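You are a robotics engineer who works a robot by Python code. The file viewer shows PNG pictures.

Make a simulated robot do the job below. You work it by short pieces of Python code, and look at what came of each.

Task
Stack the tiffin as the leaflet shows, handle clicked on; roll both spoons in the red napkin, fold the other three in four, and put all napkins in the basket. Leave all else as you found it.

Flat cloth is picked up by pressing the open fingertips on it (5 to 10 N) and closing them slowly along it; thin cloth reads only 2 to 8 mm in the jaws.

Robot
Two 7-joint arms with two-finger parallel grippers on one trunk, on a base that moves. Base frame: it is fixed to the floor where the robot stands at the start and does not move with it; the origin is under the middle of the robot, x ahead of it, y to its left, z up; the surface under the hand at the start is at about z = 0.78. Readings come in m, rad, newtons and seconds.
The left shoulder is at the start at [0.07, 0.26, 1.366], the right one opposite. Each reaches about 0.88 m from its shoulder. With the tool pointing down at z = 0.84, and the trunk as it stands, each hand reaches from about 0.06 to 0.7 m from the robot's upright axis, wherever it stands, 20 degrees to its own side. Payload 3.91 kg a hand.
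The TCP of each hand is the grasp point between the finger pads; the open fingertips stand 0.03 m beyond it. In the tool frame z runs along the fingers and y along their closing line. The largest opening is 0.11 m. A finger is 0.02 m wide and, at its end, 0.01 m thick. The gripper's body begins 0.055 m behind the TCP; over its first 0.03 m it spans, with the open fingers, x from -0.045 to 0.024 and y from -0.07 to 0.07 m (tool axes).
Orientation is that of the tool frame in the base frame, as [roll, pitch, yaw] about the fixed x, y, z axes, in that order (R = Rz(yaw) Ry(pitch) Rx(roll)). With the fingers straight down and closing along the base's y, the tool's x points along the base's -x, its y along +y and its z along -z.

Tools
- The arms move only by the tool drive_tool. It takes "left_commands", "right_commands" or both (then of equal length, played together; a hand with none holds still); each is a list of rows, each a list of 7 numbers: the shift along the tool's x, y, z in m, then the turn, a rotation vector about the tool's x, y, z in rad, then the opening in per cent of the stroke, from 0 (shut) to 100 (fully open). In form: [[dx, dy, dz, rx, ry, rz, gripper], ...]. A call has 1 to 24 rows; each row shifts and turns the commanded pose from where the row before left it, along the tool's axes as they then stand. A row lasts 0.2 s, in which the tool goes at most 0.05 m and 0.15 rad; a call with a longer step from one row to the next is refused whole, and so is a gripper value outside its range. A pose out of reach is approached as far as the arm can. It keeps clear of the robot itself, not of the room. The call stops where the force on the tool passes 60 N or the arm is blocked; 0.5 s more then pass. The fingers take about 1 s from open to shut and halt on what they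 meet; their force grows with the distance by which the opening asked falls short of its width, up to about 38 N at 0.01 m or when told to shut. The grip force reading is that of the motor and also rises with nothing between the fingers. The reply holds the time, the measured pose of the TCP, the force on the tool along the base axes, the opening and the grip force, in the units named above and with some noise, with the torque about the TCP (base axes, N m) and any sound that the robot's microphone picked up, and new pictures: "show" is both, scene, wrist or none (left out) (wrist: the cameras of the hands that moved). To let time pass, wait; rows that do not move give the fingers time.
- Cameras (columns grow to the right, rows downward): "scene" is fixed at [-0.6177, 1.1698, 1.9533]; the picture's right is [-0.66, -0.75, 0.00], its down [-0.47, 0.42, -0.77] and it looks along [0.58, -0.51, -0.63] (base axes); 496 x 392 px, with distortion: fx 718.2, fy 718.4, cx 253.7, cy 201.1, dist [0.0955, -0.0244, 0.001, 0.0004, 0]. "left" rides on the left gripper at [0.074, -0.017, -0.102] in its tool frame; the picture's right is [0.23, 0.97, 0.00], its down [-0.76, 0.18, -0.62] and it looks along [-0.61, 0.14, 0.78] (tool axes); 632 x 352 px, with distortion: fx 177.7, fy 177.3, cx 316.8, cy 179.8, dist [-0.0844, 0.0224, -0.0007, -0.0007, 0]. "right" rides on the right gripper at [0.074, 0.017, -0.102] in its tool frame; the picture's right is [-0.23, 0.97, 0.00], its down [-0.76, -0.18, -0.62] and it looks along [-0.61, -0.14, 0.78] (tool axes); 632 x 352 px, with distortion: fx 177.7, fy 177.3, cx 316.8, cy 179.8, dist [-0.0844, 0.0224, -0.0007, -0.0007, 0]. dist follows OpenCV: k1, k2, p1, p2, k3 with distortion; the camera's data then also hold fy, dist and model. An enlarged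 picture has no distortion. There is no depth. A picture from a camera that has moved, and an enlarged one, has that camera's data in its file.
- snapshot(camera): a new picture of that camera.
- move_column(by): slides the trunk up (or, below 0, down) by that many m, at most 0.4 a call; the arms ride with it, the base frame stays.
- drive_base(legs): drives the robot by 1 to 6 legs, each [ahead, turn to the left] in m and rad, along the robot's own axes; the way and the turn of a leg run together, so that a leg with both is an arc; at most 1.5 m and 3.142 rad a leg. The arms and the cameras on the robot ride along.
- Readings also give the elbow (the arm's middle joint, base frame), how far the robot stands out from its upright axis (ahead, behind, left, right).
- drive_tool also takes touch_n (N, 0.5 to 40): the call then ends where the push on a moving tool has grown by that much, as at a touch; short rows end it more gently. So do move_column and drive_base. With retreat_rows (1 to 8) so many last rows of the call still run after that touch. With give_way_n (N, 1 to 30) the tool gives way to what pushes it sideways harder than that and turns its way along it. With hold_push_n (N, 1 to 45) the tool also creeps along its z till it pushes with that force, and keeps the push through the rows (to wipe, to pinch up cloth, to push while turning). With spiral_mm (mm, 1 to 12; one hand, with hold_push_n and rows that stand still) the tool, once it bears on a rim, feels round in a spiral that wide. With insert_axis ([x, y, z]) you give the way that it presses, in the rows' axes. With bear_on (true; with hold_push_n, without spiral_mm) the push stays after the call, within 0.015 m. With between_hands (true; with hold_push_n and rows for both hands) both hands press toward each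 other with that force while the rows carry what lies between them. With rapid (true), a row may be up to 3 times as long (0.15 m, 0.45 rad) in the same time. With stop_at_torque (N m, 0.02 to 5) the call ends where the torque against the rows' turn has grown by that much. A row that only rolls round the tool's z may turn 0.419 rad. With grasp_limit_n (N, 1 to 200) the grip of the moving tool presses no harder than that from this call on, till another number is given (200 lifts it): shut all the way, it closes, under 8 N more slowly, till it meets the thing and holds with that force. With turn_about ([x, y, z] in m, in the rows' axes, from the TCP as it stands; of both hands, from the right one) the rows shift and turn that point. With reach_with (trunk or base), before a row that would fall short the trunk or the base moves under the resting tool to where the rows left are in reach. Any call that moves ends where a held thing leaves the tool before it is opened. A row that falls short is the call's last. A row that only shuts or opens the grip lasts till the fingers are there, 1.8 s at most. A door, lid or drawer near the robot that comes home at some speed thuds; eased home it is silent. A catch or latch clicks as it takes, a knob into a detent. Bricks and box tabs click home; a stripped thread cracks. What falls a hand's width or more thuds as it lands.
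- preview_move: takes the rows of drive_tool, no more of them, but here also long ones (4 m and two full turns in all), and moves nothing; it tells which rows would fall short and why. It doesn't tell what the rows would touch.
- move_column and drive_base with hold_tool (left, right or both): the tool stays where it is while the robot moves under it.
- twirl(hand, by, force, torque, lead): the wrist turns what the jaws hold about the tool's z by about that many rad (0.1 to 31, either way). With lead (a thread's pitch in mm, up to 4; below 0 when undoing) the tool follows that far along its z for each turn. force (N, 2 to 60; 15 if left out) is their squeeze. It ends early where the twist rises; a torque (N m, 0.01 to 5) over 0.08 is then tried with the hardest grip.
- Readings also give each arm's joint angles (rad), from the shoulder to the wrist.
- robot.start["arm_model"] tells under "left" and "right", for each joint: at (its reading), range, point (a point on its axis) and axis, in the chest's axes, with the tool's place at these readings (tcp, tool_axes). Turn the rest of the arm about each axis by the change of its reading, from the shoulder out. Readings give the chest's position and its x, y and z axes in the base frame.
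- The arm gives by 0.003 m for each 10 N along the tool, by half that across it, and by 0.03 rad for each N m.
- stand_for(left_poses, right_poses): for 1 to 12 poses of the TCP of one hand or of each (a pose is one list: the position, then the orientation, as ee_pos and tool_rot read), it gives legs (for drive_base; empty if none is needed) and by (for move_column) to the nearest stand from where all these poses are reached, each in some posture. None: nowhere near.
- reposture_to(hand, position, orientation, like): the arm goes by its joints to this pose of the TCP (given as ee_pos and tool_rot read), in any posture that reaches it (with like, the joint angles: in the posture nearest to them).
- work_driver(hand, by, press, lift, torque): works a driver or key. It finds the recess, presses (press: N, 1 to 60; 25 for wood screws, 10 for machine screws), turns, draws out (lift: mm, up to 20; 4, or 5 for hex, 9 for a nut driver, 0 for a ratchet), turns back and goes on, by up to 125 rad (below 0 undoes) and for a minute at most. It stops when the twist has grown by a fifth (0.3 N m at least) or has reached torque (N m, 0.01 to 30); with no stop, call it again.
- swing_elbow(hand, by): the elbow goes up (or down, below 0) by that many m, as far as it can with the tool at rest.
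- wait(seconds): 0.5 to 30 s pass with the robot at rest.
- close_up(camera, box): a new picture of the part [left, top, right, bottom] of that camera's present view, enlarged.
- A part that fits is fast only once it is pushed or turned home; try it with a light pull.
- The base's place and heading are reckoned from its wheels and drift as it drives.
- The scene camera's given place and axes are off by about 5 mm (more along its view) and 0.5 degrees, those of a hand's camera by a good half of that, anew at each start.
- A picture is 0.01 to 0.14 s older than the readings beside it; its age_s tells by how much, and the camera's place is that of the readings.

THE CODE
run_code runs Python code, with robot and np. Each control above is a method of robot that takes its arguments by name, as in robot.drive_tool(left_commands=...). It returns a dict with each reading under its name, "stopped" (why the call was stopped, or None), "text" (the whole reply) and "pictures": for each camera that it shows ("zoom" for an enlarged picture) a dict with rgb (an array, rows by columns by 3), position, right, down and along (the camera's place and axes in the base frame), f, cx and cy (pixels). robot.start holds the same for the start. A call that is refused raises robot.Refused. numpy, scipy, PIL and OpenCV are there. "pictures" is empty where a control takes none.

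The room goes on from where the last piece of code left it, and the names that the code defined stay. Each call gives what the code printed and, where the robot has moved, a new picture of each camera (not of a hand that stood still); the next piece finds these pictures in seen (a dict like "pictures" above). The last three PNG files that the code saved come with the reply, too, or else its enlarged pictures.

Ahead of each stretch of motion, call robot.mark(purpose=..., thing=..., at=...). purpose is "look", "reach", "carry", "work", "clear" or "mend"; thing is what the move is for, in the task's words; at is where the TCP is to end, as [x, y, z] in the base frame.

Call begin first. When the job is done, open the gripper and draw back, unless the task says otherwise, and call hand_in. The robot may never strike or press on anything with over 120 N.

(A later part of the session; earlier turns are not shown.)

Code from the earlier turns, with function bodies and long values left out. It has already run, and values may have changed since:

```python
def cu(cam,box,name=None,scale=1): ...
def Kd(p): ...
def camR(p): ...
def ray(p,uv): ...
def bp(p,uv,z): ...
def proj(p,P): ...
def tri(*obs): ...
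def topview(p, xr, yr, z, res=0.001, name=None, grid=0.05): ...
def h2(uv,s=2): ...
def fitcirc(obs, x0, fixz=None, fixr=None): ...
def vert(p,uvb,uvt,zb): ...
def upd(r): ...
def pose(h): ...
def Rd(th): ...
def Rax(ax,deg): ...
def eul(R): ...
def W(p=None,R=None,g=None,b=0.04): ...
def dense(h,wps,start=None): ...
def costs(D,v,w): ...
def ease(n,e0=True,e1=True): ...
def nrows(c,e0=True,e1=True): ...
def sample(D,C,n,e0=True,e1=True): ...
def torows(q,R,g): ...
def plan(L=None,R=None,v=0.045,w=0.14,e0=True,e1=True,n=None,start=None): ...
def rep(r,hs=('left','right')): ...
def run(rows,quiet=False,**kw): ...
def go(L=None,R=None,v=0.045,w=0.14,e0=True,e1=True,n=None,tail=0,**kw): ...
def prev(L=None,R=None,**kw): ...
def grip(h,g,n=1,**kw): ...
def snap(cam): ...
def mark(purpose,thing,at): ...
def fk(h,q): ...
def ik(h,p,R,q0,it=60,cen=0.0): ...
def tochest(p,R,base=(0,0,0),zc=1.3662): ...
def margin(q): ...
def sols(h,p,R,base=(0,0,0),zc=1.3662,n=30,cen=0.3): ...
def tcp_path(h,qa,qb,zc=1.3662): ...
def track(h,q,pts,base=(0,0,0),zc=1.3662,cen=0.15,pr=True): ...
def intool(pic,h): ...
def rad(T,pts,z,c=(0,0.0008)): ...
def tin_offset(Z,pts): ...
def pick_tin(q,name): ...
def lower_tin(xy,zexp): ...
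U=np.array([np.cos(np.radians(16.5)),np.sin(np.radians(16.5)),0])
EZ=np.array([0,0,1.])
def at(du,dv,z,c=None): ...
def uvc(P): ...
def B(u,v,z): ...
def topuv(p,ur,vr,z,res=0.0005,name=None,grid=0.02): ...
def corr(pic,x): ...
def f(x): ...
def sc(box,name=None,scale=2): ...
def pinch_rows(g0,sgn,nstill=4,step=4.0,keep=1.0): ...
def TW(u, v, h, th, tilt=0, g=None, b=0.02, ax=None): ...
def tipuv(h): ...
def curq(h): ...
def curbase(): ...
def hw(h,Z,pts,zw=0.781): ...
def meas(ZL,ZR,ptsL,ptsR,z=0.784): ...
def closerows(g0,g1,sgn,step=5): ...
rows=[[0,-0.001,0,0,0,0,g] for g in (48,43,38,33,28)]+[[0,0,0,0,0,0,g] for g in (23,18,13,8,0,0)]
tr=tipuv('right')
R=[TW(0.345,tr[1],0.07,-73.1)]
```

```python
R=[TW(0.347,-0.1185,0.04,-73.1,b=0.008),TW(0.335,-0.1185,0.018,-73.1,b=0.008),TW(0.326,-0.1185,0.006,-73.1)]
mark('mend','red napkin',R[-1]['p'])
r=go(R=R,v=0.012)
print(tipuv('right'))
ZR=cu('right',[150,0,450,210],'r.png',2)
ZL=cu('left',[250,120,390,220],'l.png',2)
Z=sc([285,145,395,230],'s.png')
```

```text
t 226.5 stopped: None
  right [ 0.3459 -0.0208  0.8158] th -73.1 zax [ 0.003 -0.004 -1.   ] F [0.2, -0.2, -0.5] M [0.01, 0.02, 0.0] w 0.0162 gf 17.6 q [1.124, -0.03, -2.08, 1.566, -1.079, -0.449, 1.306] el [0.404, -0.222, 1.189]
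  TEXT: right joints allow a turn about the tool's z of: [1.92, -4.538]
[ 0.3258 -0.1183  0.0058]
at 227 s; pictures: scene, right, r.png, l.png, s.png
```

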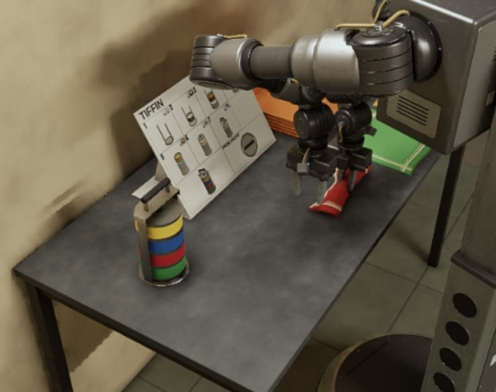

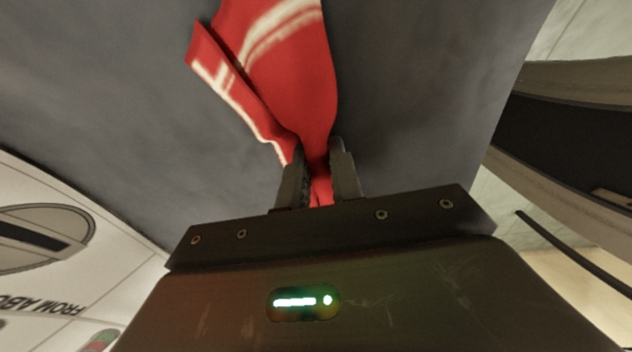

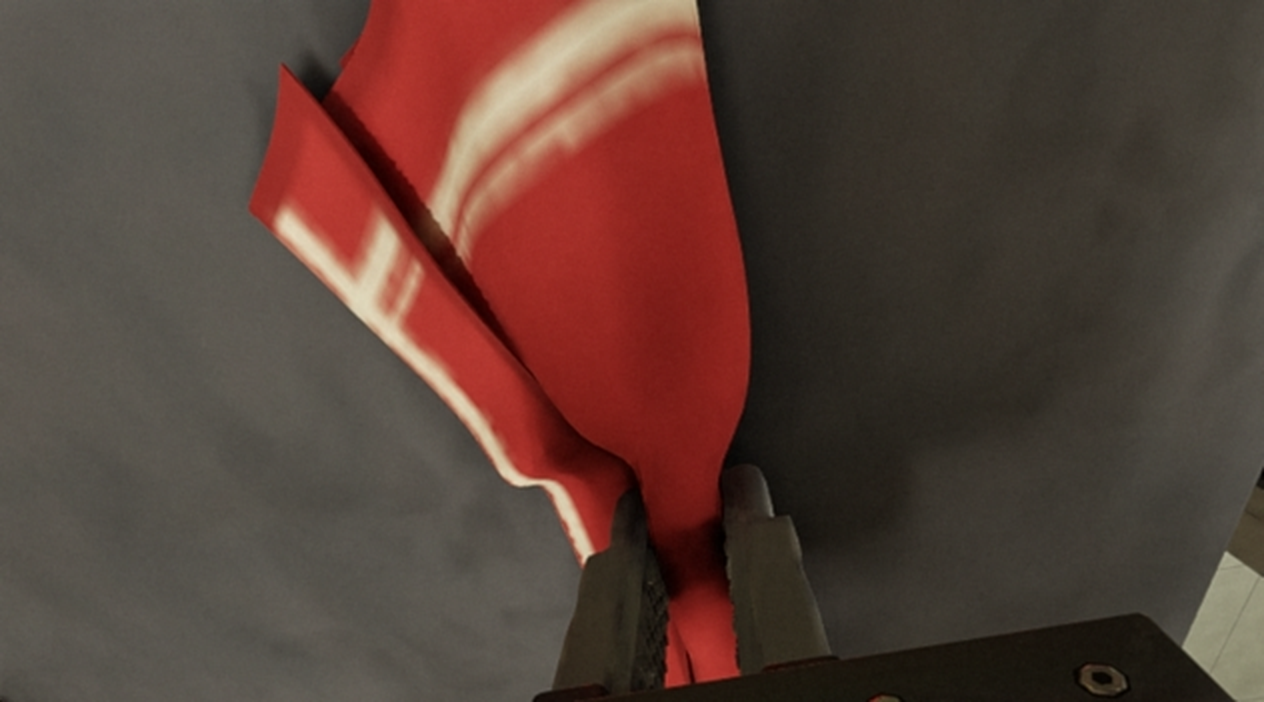

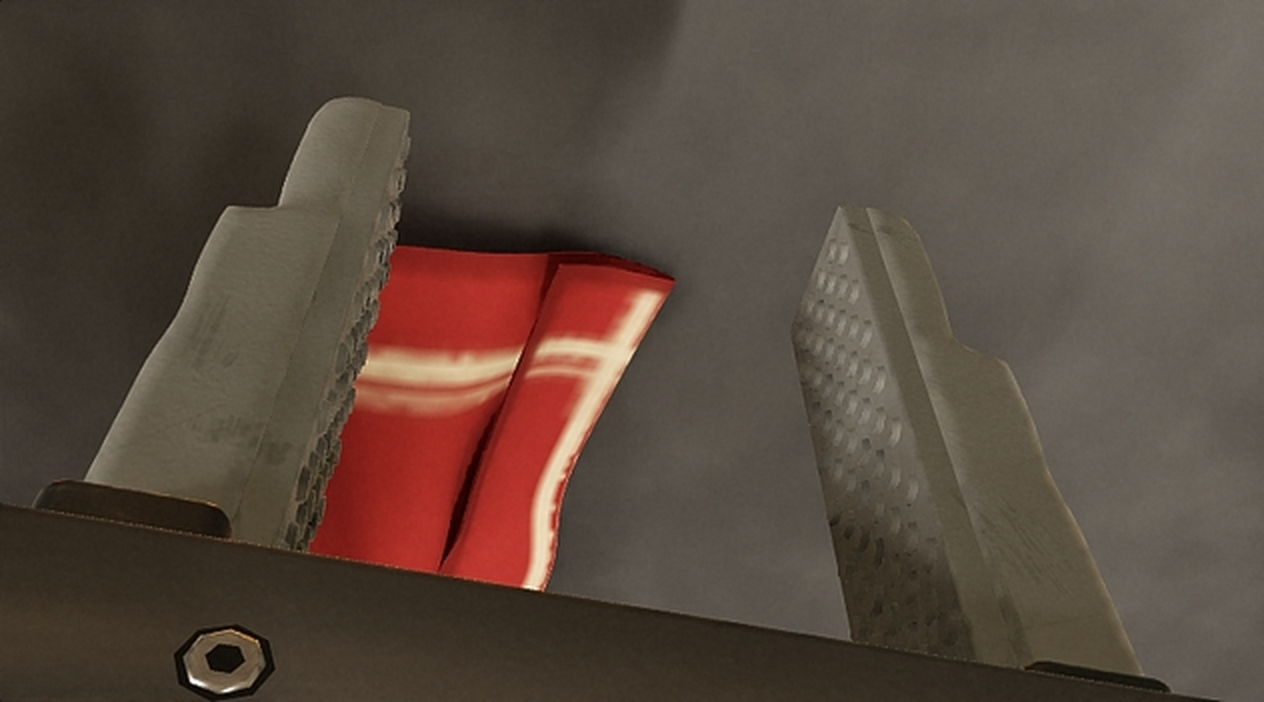

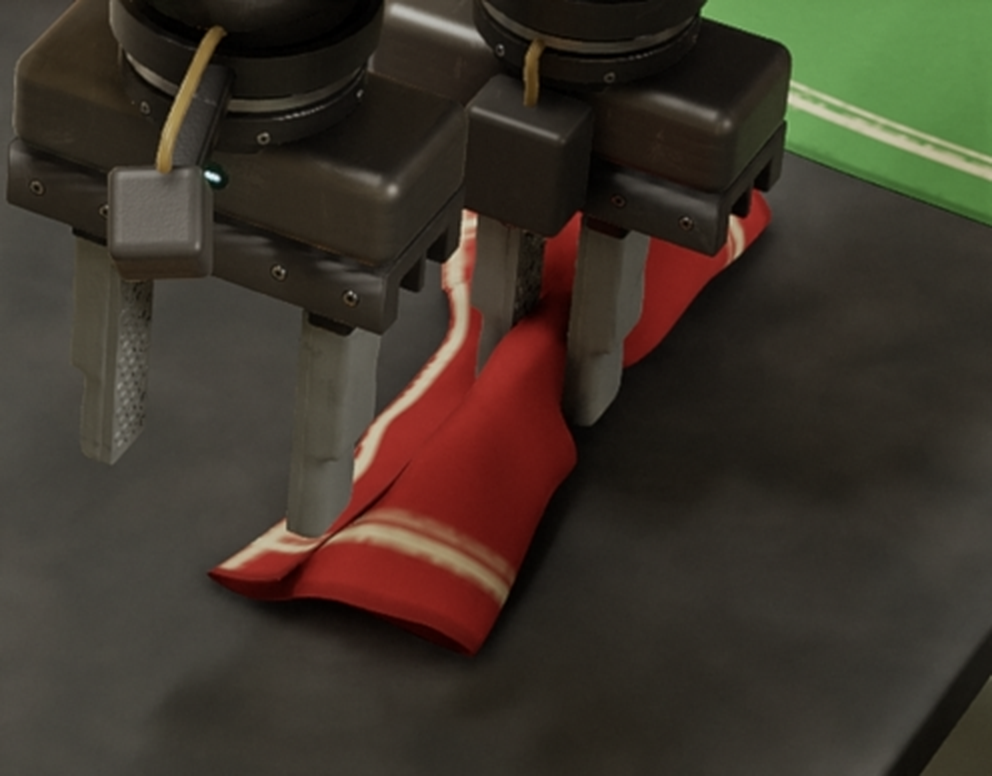

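```python
rows=[[0,0,0.0028,0,0,0,0]]+[[0,-0.001,0,0,0,0,g] for g in (20,27,34,41,48,53)]+[[0,0,0,0,0,0,53]]+[[0,0,-0.008,0,0,0,53],[0,0,-0.014,0,0,0,53],[0,0,-0.008,0,0,0,53]]
mark('mend','red napkin',pose('right')[0]+0.027*EZ+0.006*U)
r=run({'right':rows})
print(tipuv('right'))
ZR=cu('right',[150,0,450,210],'r.png',2)
ZL=cu('left',[250,120,390,220],'l.png',2)
Z=sc([285,145,395,230],'s.png')
```

```text
t 229.7 stopped: None
  right [ 0.3518 -0.0197  0.8432] th -73.1 zax [ 0.005 -0.004 -1.   ] F [0.3, -0.4, -0.2] M [0.05, 0.04, -0.01] w 0.058 gf 0.1 q [1.183, -0.028, -2.059, 1.635, -1.122, -0.421, 1.37] el [0.414, -0.222, 1.21]
  TEXT: right joints allow a turn about the tool's z of: [1.745, -4.538]
[ 0.3318 -0.119   0.0332]
at 230 s; pictures: scene, right, r.png, l.png, s.png
```

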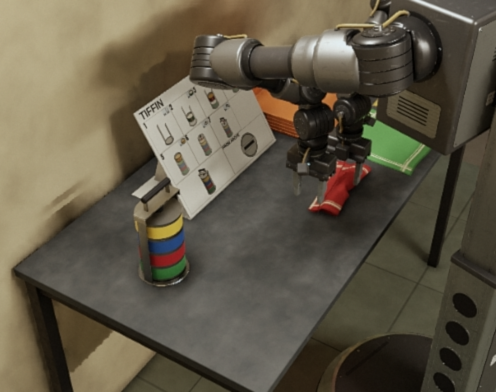

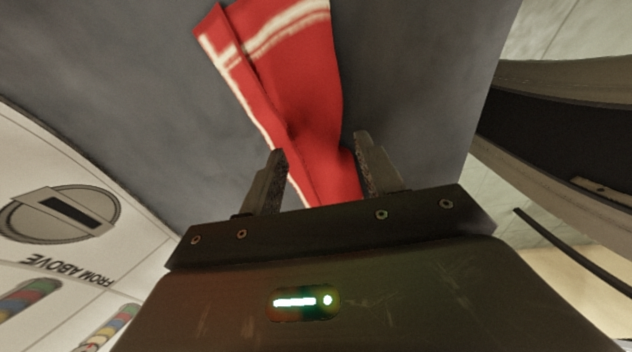

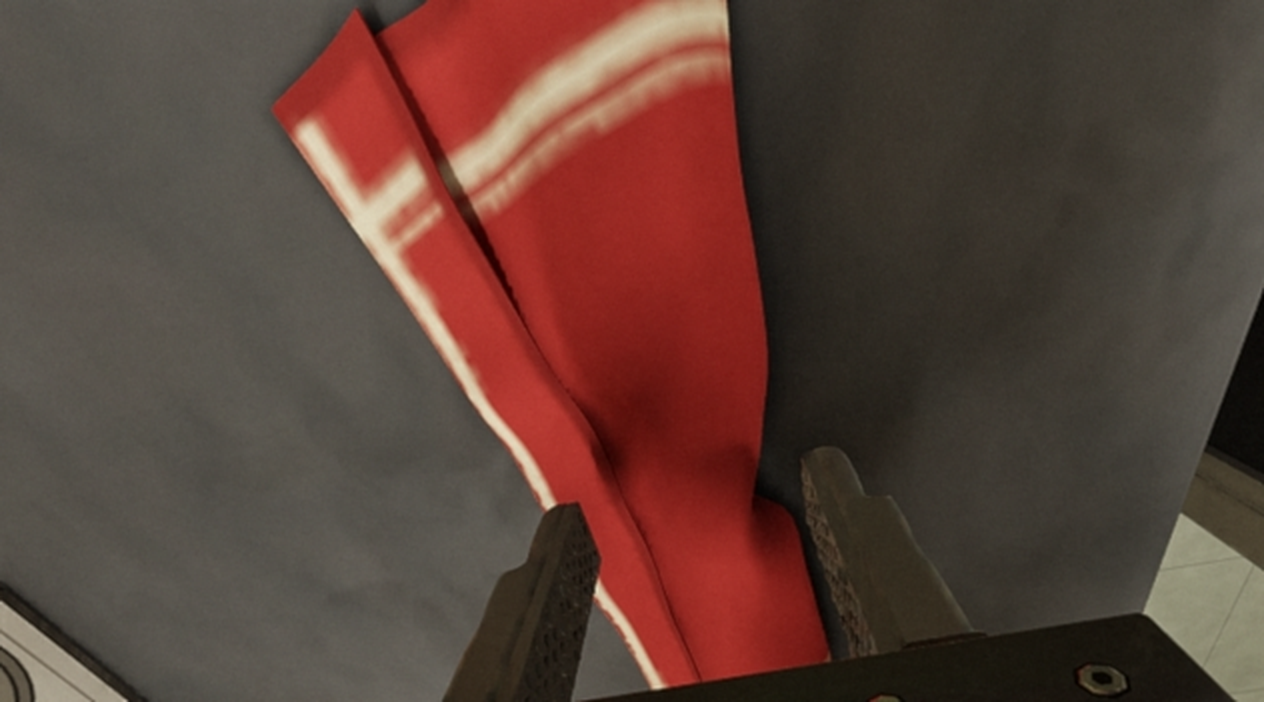

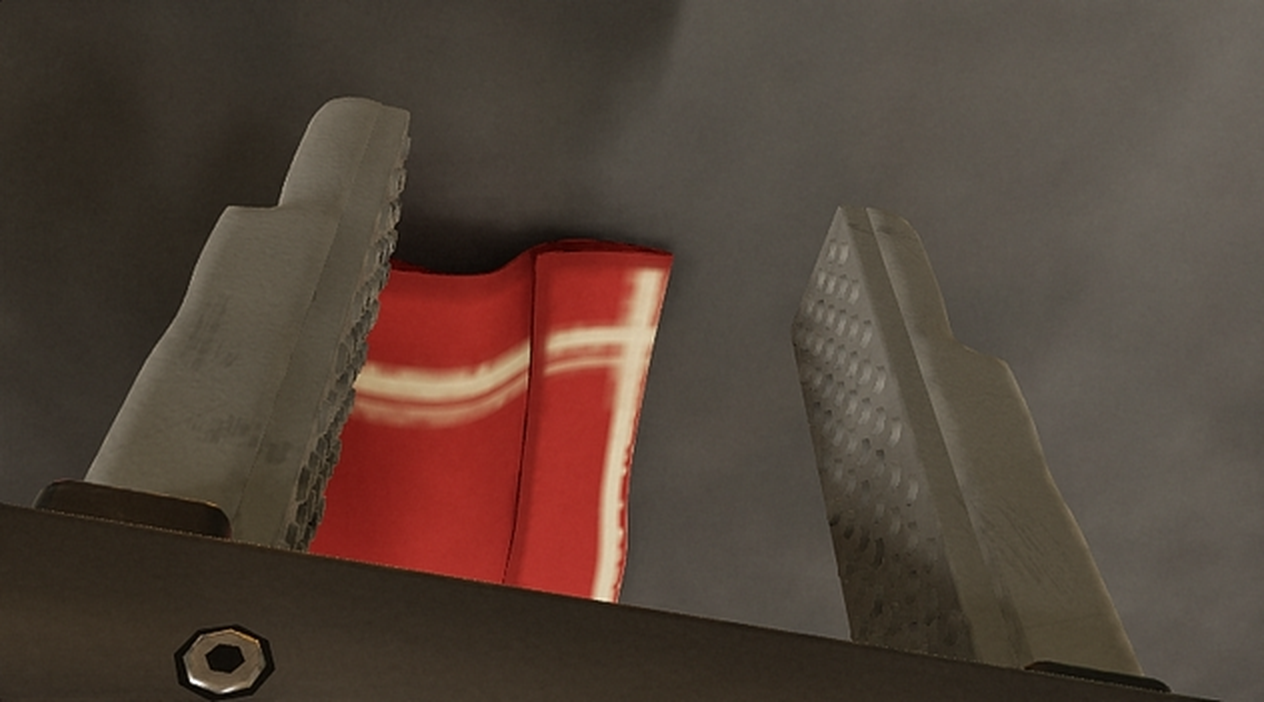

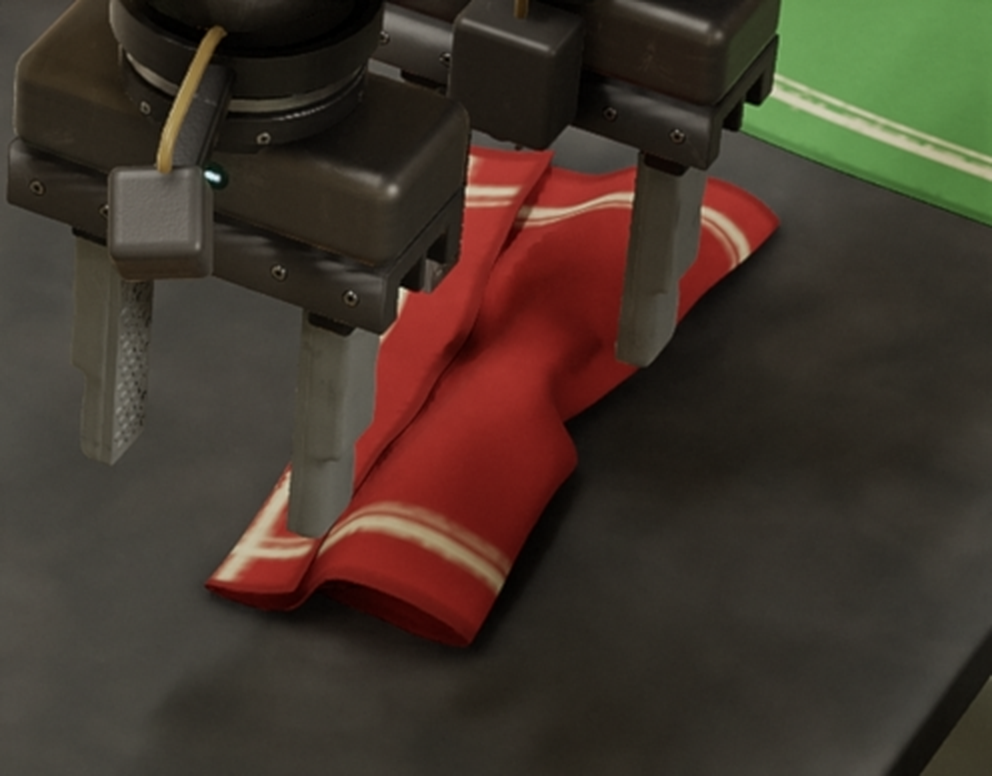

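```python
for z in (0.786,0.792):
    print(z)
    print('hem',hw('right',ZR,[(358,10),(450,200),(525,330),(575,405),(598,440),(620,490),(650,560),(698,680)],z).round(4).tolist())
    print('apex',hw('right',ZR,[(273,108),(380,255),(480,410),(548,505),(598,600),(655,688)],z).round(4).tolist())
    print('near',hw('right',ZR,[(728,20),(745,200),(767,350),(760,460),(755,495),(793,515),(828,655)],z).round(4).tolist())
    print('S hem',uvc(bp(Z,h2([(297,595),(355,485),(400,430),(445,365),(480,310),(520,220),(550,152)]),z)).round(4).tolist())
    print('S near',uvc(bp(Z,h2([(472,643),(530,530),(577,465),(565,425),(630,375),(700,300),(778,222)]),z)).round(4).tolist())
```

```text
0.786
hem [[0.3775, -0.2301, 0.786], [0.3742, -0.1979, 0.786], [0.3681, -0.1679, 0.786], [0.3619, -0.1462, 0.786], [0.3587, -0.1348, 0.786], [0.3571, -0.1176, 0.786], [0.3547, -0.0897, 0.786], [0.3508, -0.0274, 0.786]]
apex [[0.404, -0.2211, 0.786], [0.3964, -0.1916, 0.786], [0.3894, -0.1509, 0.786], [0.3815, -0.1176, 0.786], [0.3781, -0.0767, 0.786], [0.3695, -0.0265, 0.786]]
near [[0.3054, -0.2123, 0.786], [0.3066, -0.1826, 0.786], [0.3059, -0.1489, 0.786], [0.3121, -0.118, 0.786], [0.3154, -0.1066, 0.786], [0.3042, -0.0967, 0.786], [0.2971, -0.0304, 0.786]]
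S hem [[0.3426, 0.0089, 0.786], [0.3517, -0.0442, 0.786], [0.3525, -0.0742, 0.786], [0.3555, -0.1091, 0.786], [0.3589, -0.1389, 0.786], [0.369, -0.1862, 0.786], [0.3769, -0.2231, 0.786]]
S near [[0.2911, 0.0015, 0.786], [0.2997, -0.0526, 0.786], [0.3015, -0.0869, 0.786], [0.3128, -0.102, 0.786], [0.3071, -0.1339, 0.786], [0.3053, -0.1786, 0.786], [0.302, -0.2273, 0.786]]
0.792
hem [[0.3752, -0.2286, 0.792], [0.3721, -0.1976, 0.792], [0.3662, -0.1687, 0.792], [0.3602, -0.1479, 0.792], [0.3572, -0.1369, 0.792], [0.3556, -0.1204, 0.792], [0.3533, -0.0935, 0.792], [0.3495, -0.0336, 0.792]]
apex [[0.4008, -0.22, 0.792], [0.3935, -0.1916, 0.792], [0.3867, -0.1524, 0.792], [0.3791, -0.1203, 0.792], [0.3758, -0.081, 0.792], [0.3676, -0.0327, 0.792]]
near [[0.3059, -0.2115, 0.792], [0.3071, -0.1829, 0.792], [0.3064, -0.1504, 0.792], [0.3124, -0.1207, 0.792], [0.3154, -0.1097, 0.792], [0.3047, -0.1002, 0.792], [0.2979, -0.0364, 0.792]]
S hem [[0.3395, 0.0156, 0.792], [0.3486, -0.0373, 0.792], [0.3494, -0.0671, 0.792], [0.3523, -0.1019, 0.792], [0.3557, -0.1315, 0.792], [0.3658, -0.1786, 0.792], [0.3737, -0.2153, 0.792]]
S near [[0.2883, 0.0082, 0.792], [0.2969, -0.0456, 0.792], [0.2986, -0.0798, 0.792], [0.3098, -0.0948, 0.792], [0.3042, -0.1266, 0.792], [0.3024, -0.171, 0.792], [0.2991, -0.2194, 0.792]]
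at 230 s; pictures: none, as the robot has not moved
```

```python
R=[TW(0.3212,-0.120,0.026,-73,0,g=46,b=0.003),TW(0.3212,-0.120,0.003,-73,0,g=46)]
mark('mend','red napkin',R[-1]['p'])
r=go(R=R,v=0.01,touch_n=3)
print(tipuv('right'))
ZR=cu('right',[200,60,400,210],'r.png',2)
Z=sc([285,145,395,230],'s.png')
```

```text
t 232.1 stopped: stopped in row 5 (right hand): the force on the tool changed by as much as was asked; the commanded pose now lies on the row's line, as far along as the tool got
  right [ 0.3419 -0.0236  0.8134] th -73.1 zax [-0.002  0.001 -1.   ] F [0.1, -0.2, 1.4] M [0.03, 0.0, -0.01] w 0.0508 gf 0.0 q [1.121, -0.021, -2.089, 1.58, -1.065, -0.452, 1.306] el [0.404, -0.226, 1.188]
  TEXT: right joints allow a turn about the tool's z of: [1.92, -4.538] | stopped in row 5 (right hand): the force on the tool changed by as much as was asked; the commanded pose now lies on the row's line, as far along as the tool got
[ 0.3211 -0.1197  0.0034]
at 232 s; pictures: scene, right, r.png, s.png
```

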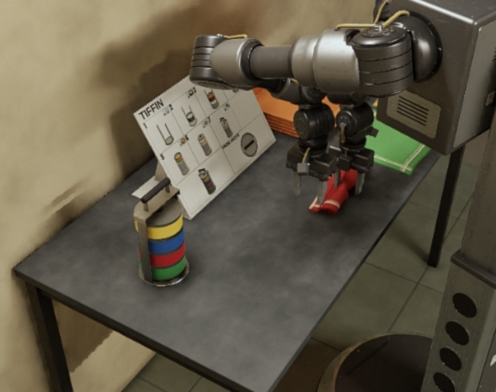

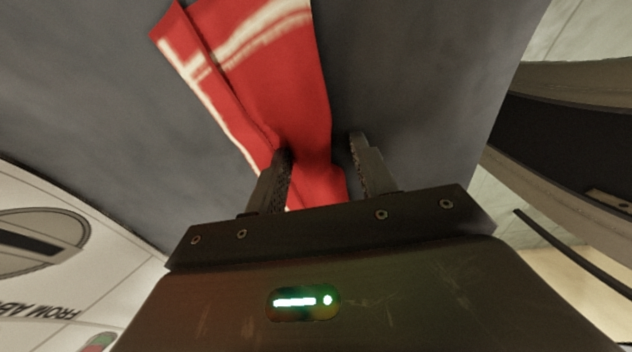

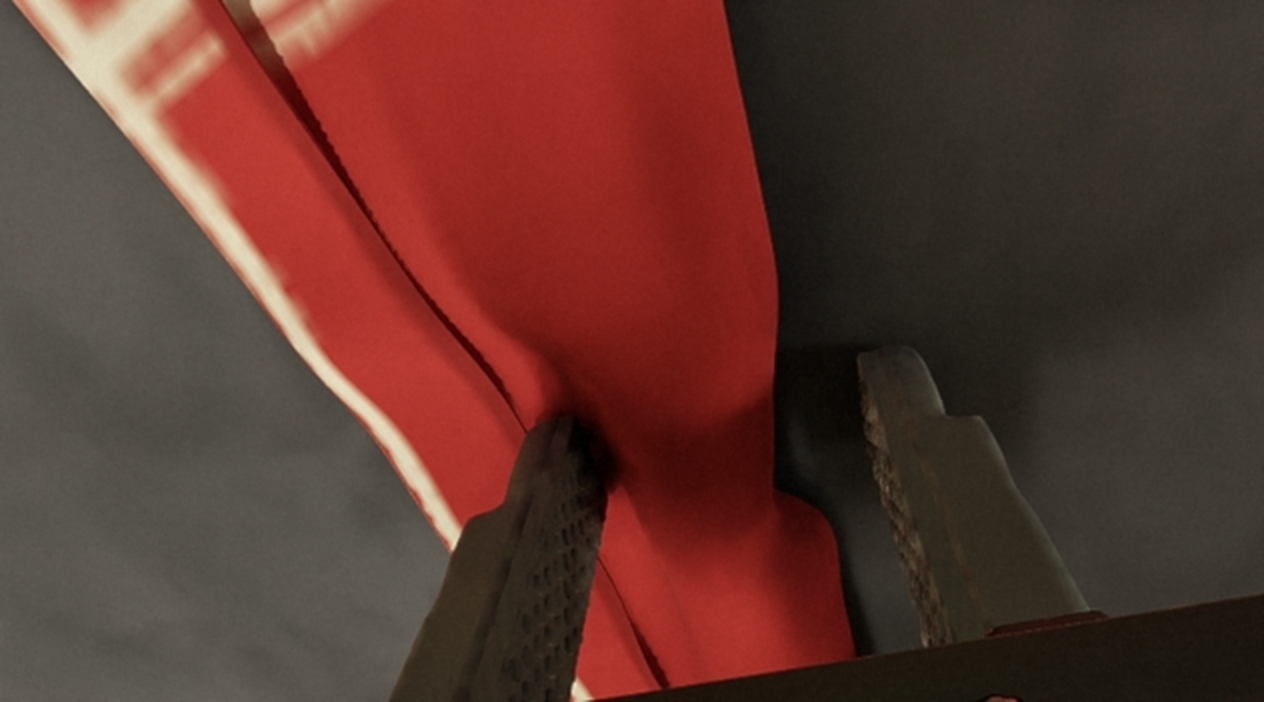

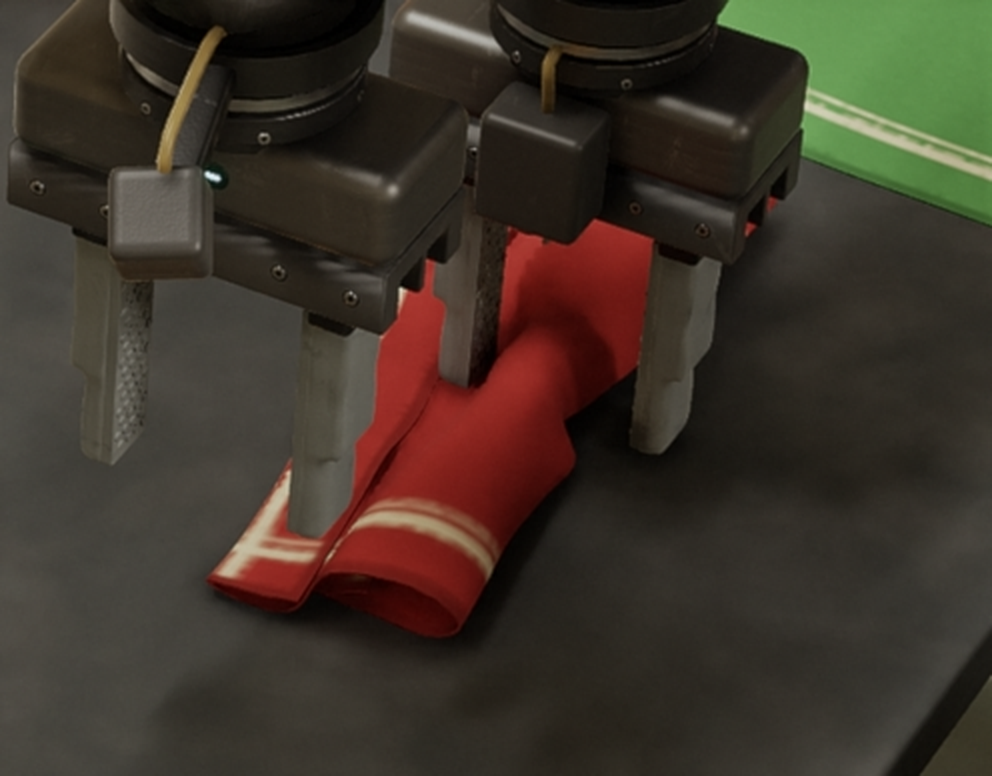

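```python
rows=closerows(46,16,-1)+[[0,0,0,0,0,0,g] for g in (11,6,0,0)]
mark('work','red napkin',pose('right')[0]+0.0165*U)
r=run({'right':rows},grasp_limit_n=20)
print(tipuv('right'))
ZR=cu('right',[200,60,400,210],'r.png',2)
Z=sc([285,145,395,230],'s.png')
```

```text
t 234.8 stopped: None
  right [ 0.3581 -0.0181  0.8149] th -72.9 zax [-0.002  0.005 -1.   ] F [-0.3, -0.4, 2.8] M [0.03, 0.02, 0.03] w 0.0166 gf 18.3 q [1.133, -0.028, -2.077, 1.527, -1.056, -0.415, 1.26] el [0.405, -0.223, 1.1921]
  TEXT: right joints allow a turn about the tool's z of: [1.92, -4.538]
[ 0.3382 -0.1189  0.0049]
at 235 s; pictures: scene, right, r.png, s.png
```

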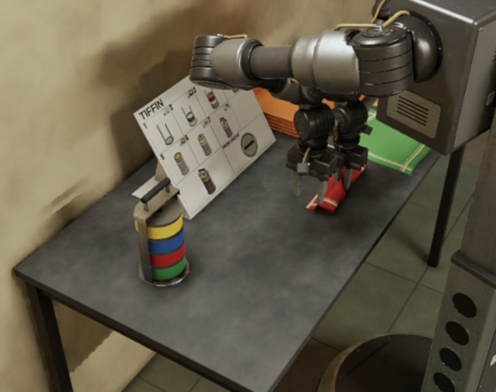

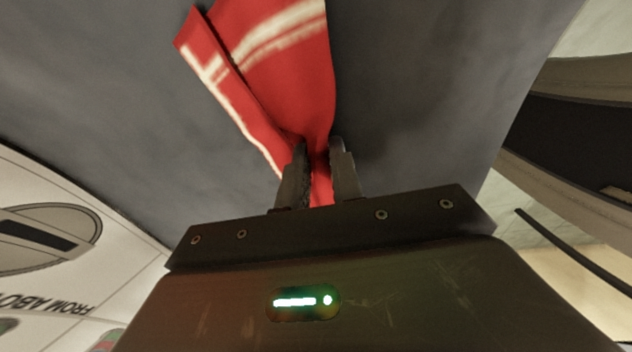

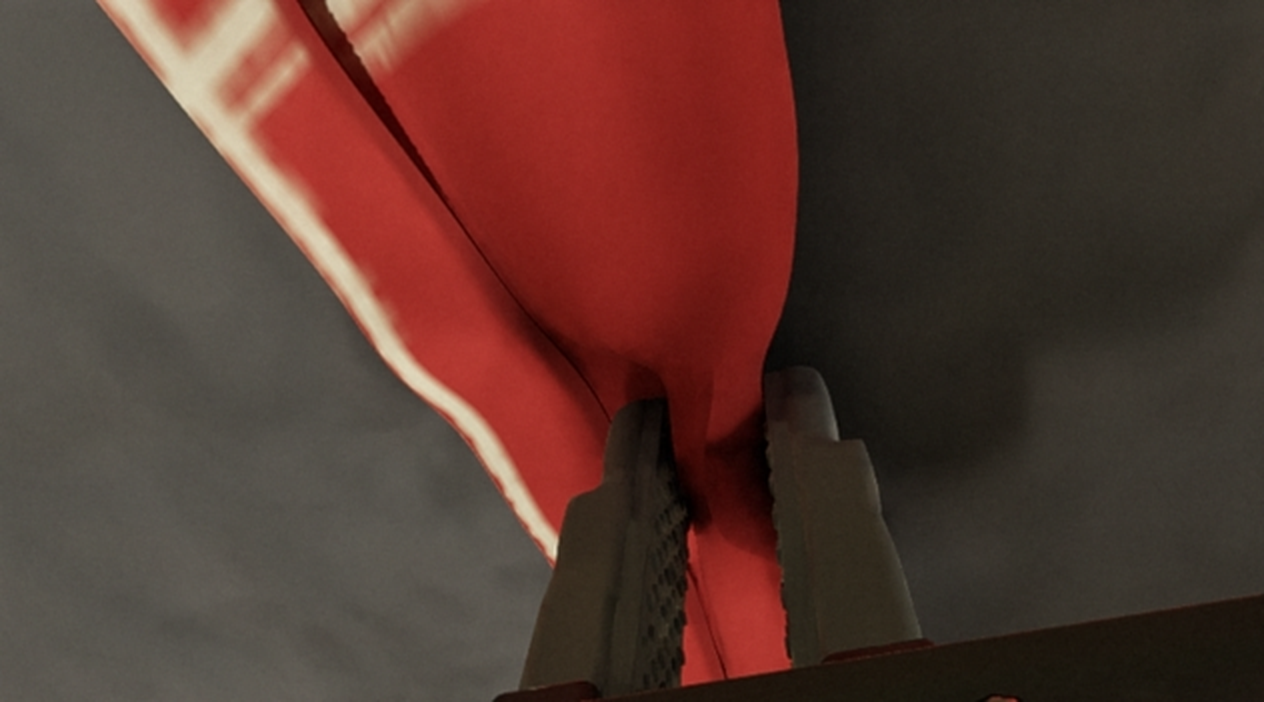

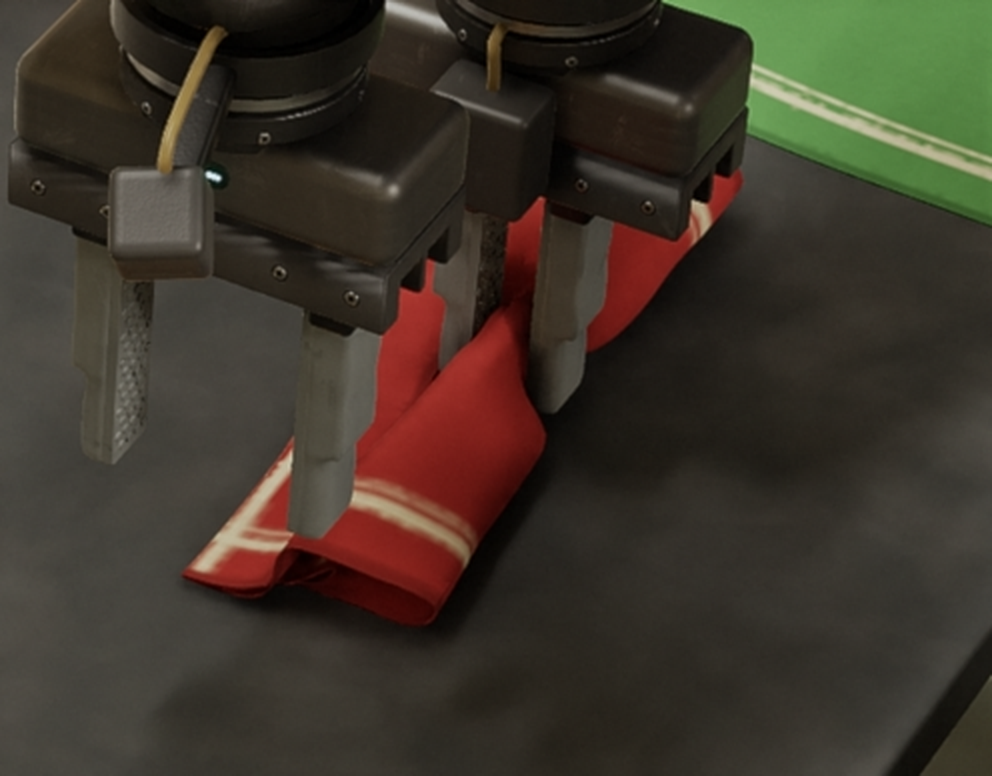

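```python
R=[TW(0.338,-0.119,0.03,-73,b=0.01),TW(0.33,-0.119,0.075,-73)]
mark('work','red napkin',R[-1]['p'])
r=go(R=R,v=0.014,tail=2)
print(tipuv('right'))
ZR=cu('right',[150,0,450,210],'r.png',2)
ZL=cu('left',[250,120,390,220],'l.png',2)
Z=sc([280,130,390,215],'s.png')
```

```text
t 236.7 stopped: None
  right [ 0.35   -0.0201  0.8841] th -73.0 zax [-0.001 -0.01  -1.   ] F [0.3, -0.1, -1.0] M [0.0, 0.04, -0.01] w 0.0166 gf 17.9 q [1.241, -0.017, -1.99, 1.749, -1.229, -0.394, 1.471] el [0.423, -0.225, 1.231]
  TEXT: right joints allow a turn about the tool's z of: [1.571, -4.712]
[ 0.3298 -0.1189  0.0741]
at 237 s; pictures: scene, right, r.png, l.png, s.png
```

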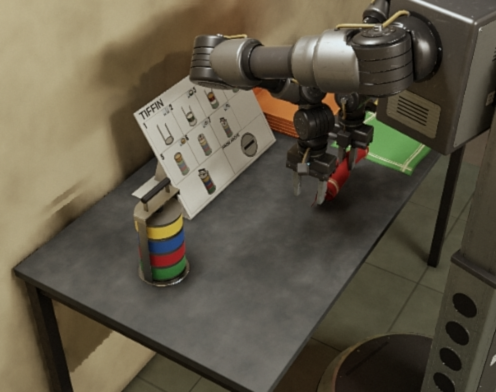

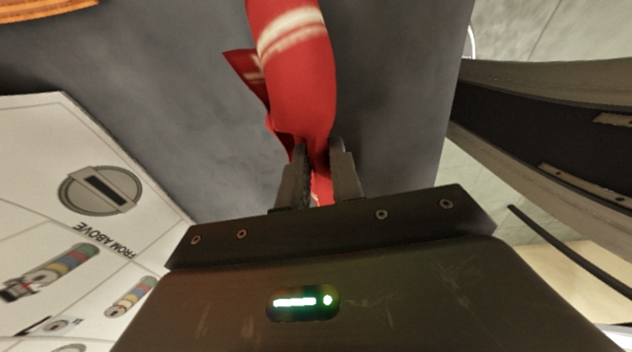

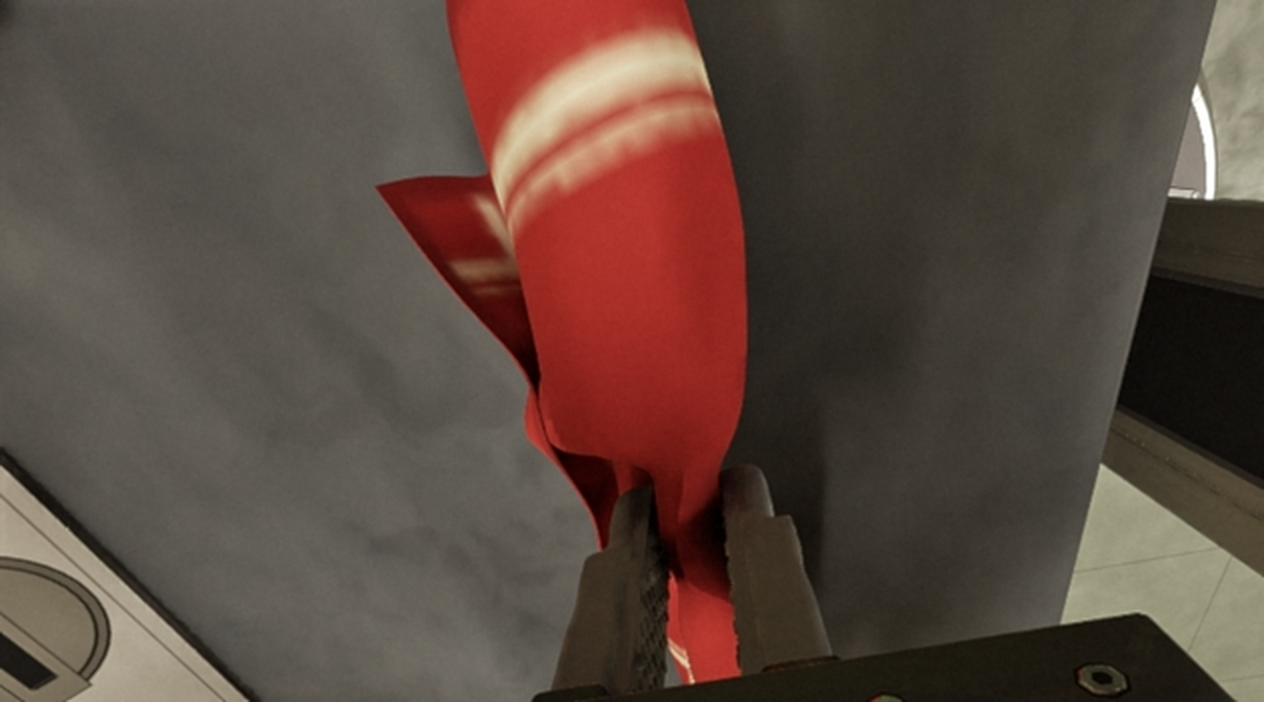

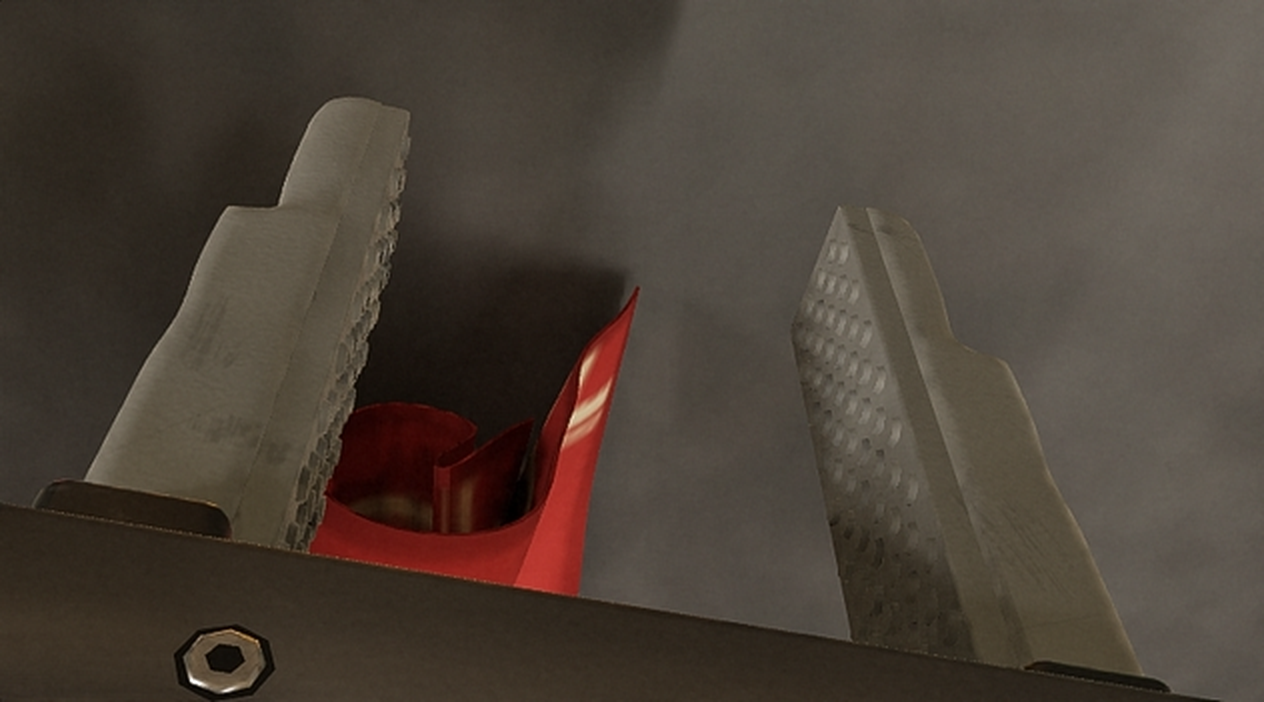

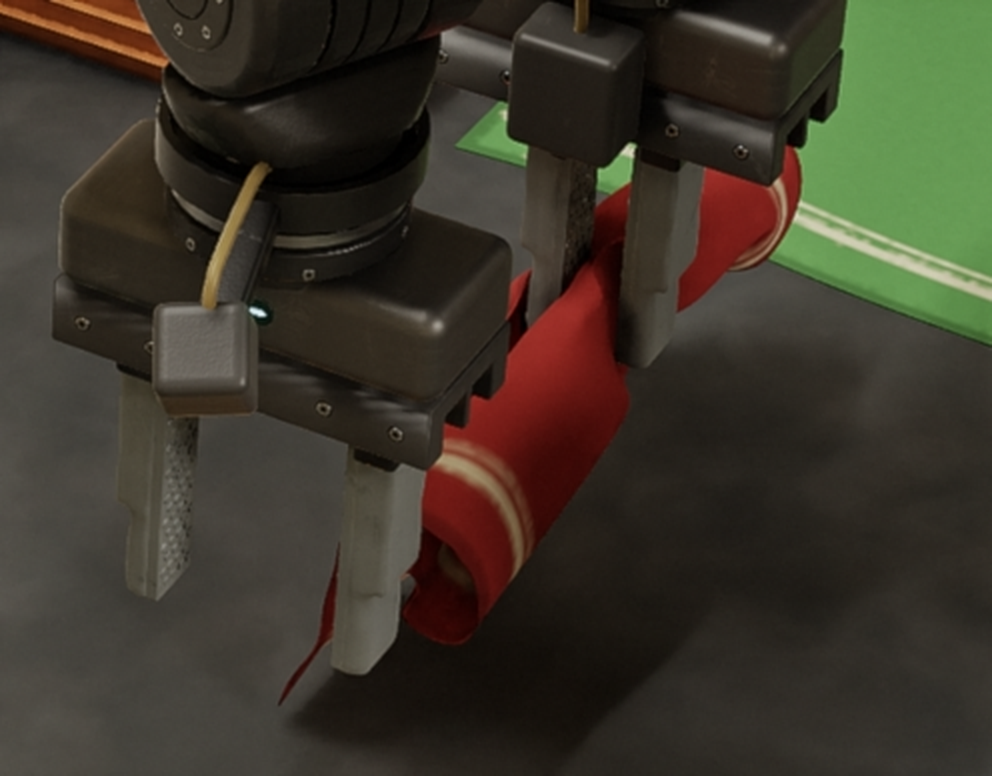

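```python
ZR=cu('right',[215,30,345,210],'r.png',2)
Z=sc([320,140,370,190],'s.png')
Z2=sc([298,170,348,215],'l.png')
```

```text
at 237 s; pictures: r.png, s.png, l.png
```

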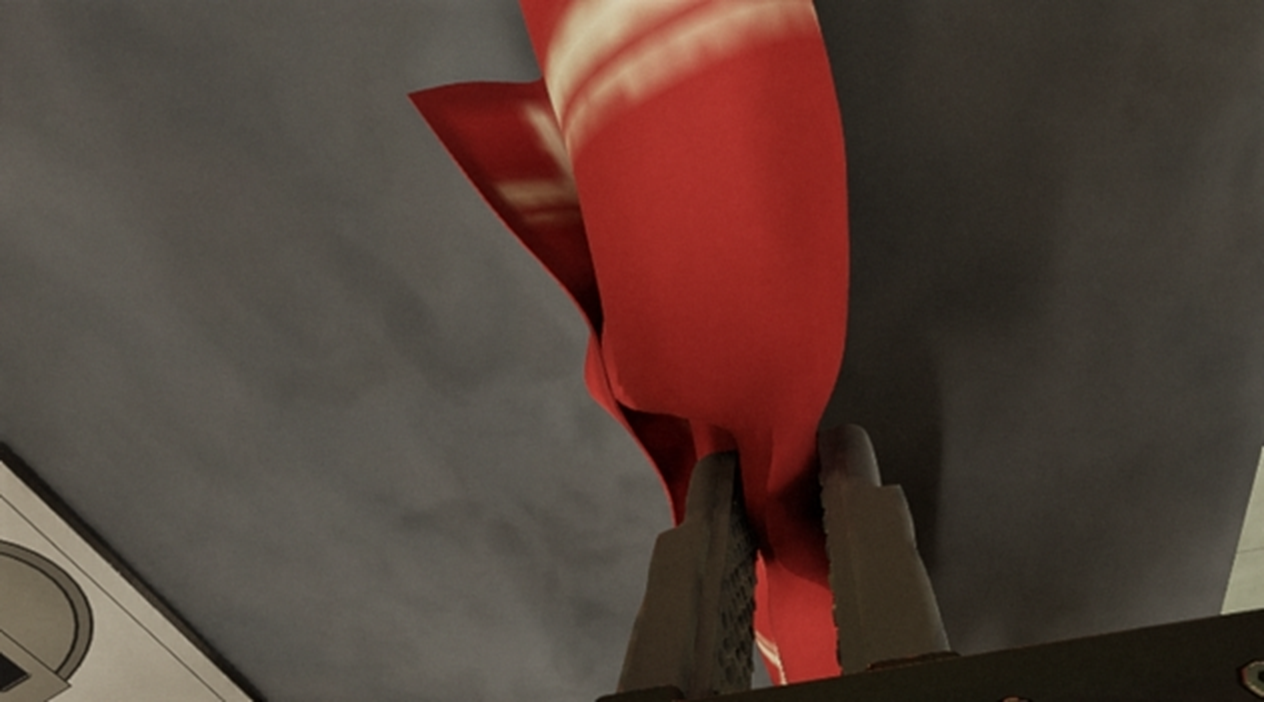

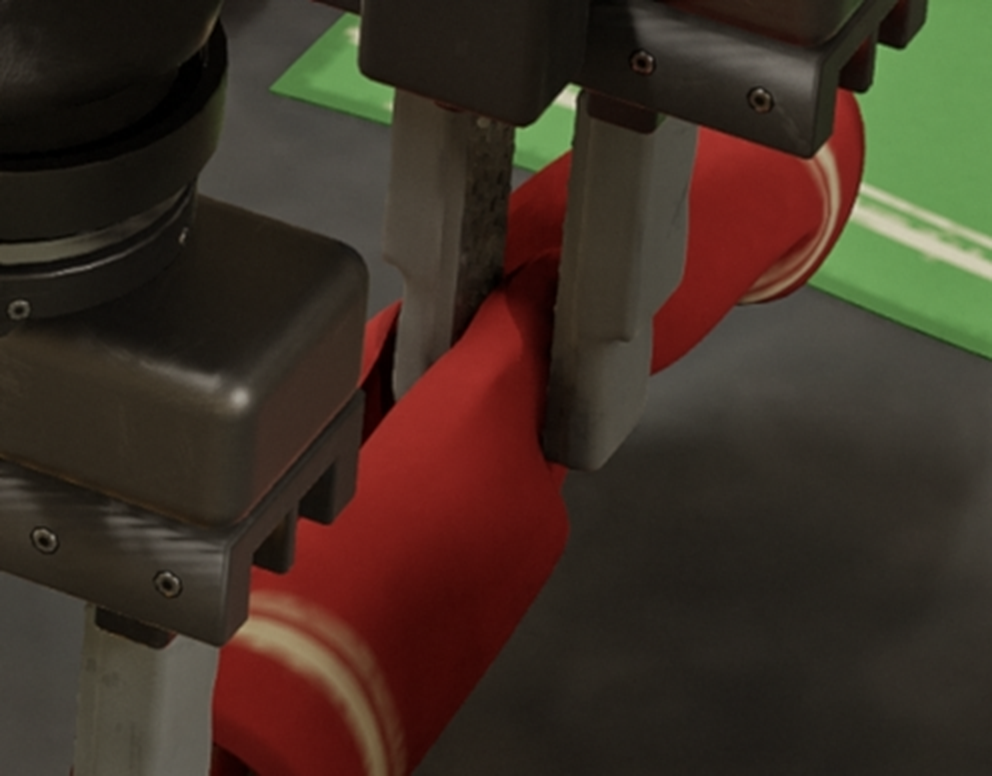

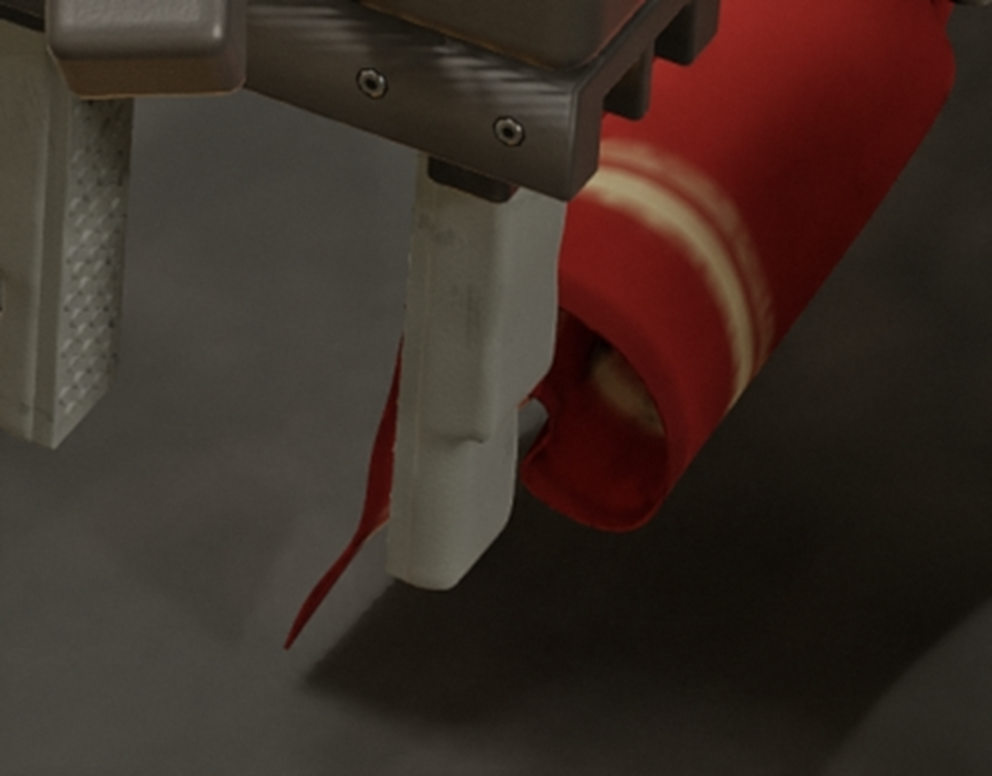

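```python
for t in (-45,-40,-35,-30):
    R=[TW(0.31,-0.119,0.082,-73,t)]
    rr=prev(R=R,v=0.04,w=0.14)
    if 'fall short' not in rr['text']: break
mark('work','red napkin',R[-1]['p'])
r=go(R=R,v=0.04,w=0.14,tail=2)
print(t,tipuv('right'))
ZR=cu('right',[150,0,450,210],'r.png',2)
ZL=cu('left',[250,120,390,220],'l.png',2)
Z=sc([285,130,395,215],'s.png')
```

```text
8 rows; every row is in reach
t 238.9 stopped: None
  right [ 0.3513 -0.0202  0.8829] th -73.1 zax [-0.677 -0.199 -0.708] F [0.0, -0.2, -0.4] M [0.02, -0.03, -0.03] w 0.0166 gf 17.1 q [1.246, -0.356, -2.381, 0.869, -1.309, 0.841, 0.874] el [0.392, -0.108, 1.234]
  TEXT: right joints allow a turn about the tool's z of: [2.269, -4.189]
-45 [ 0.3099 -0.1191  0.0816]
at 239 s; pictures: scene, right, r.png, l.png, s.png
```

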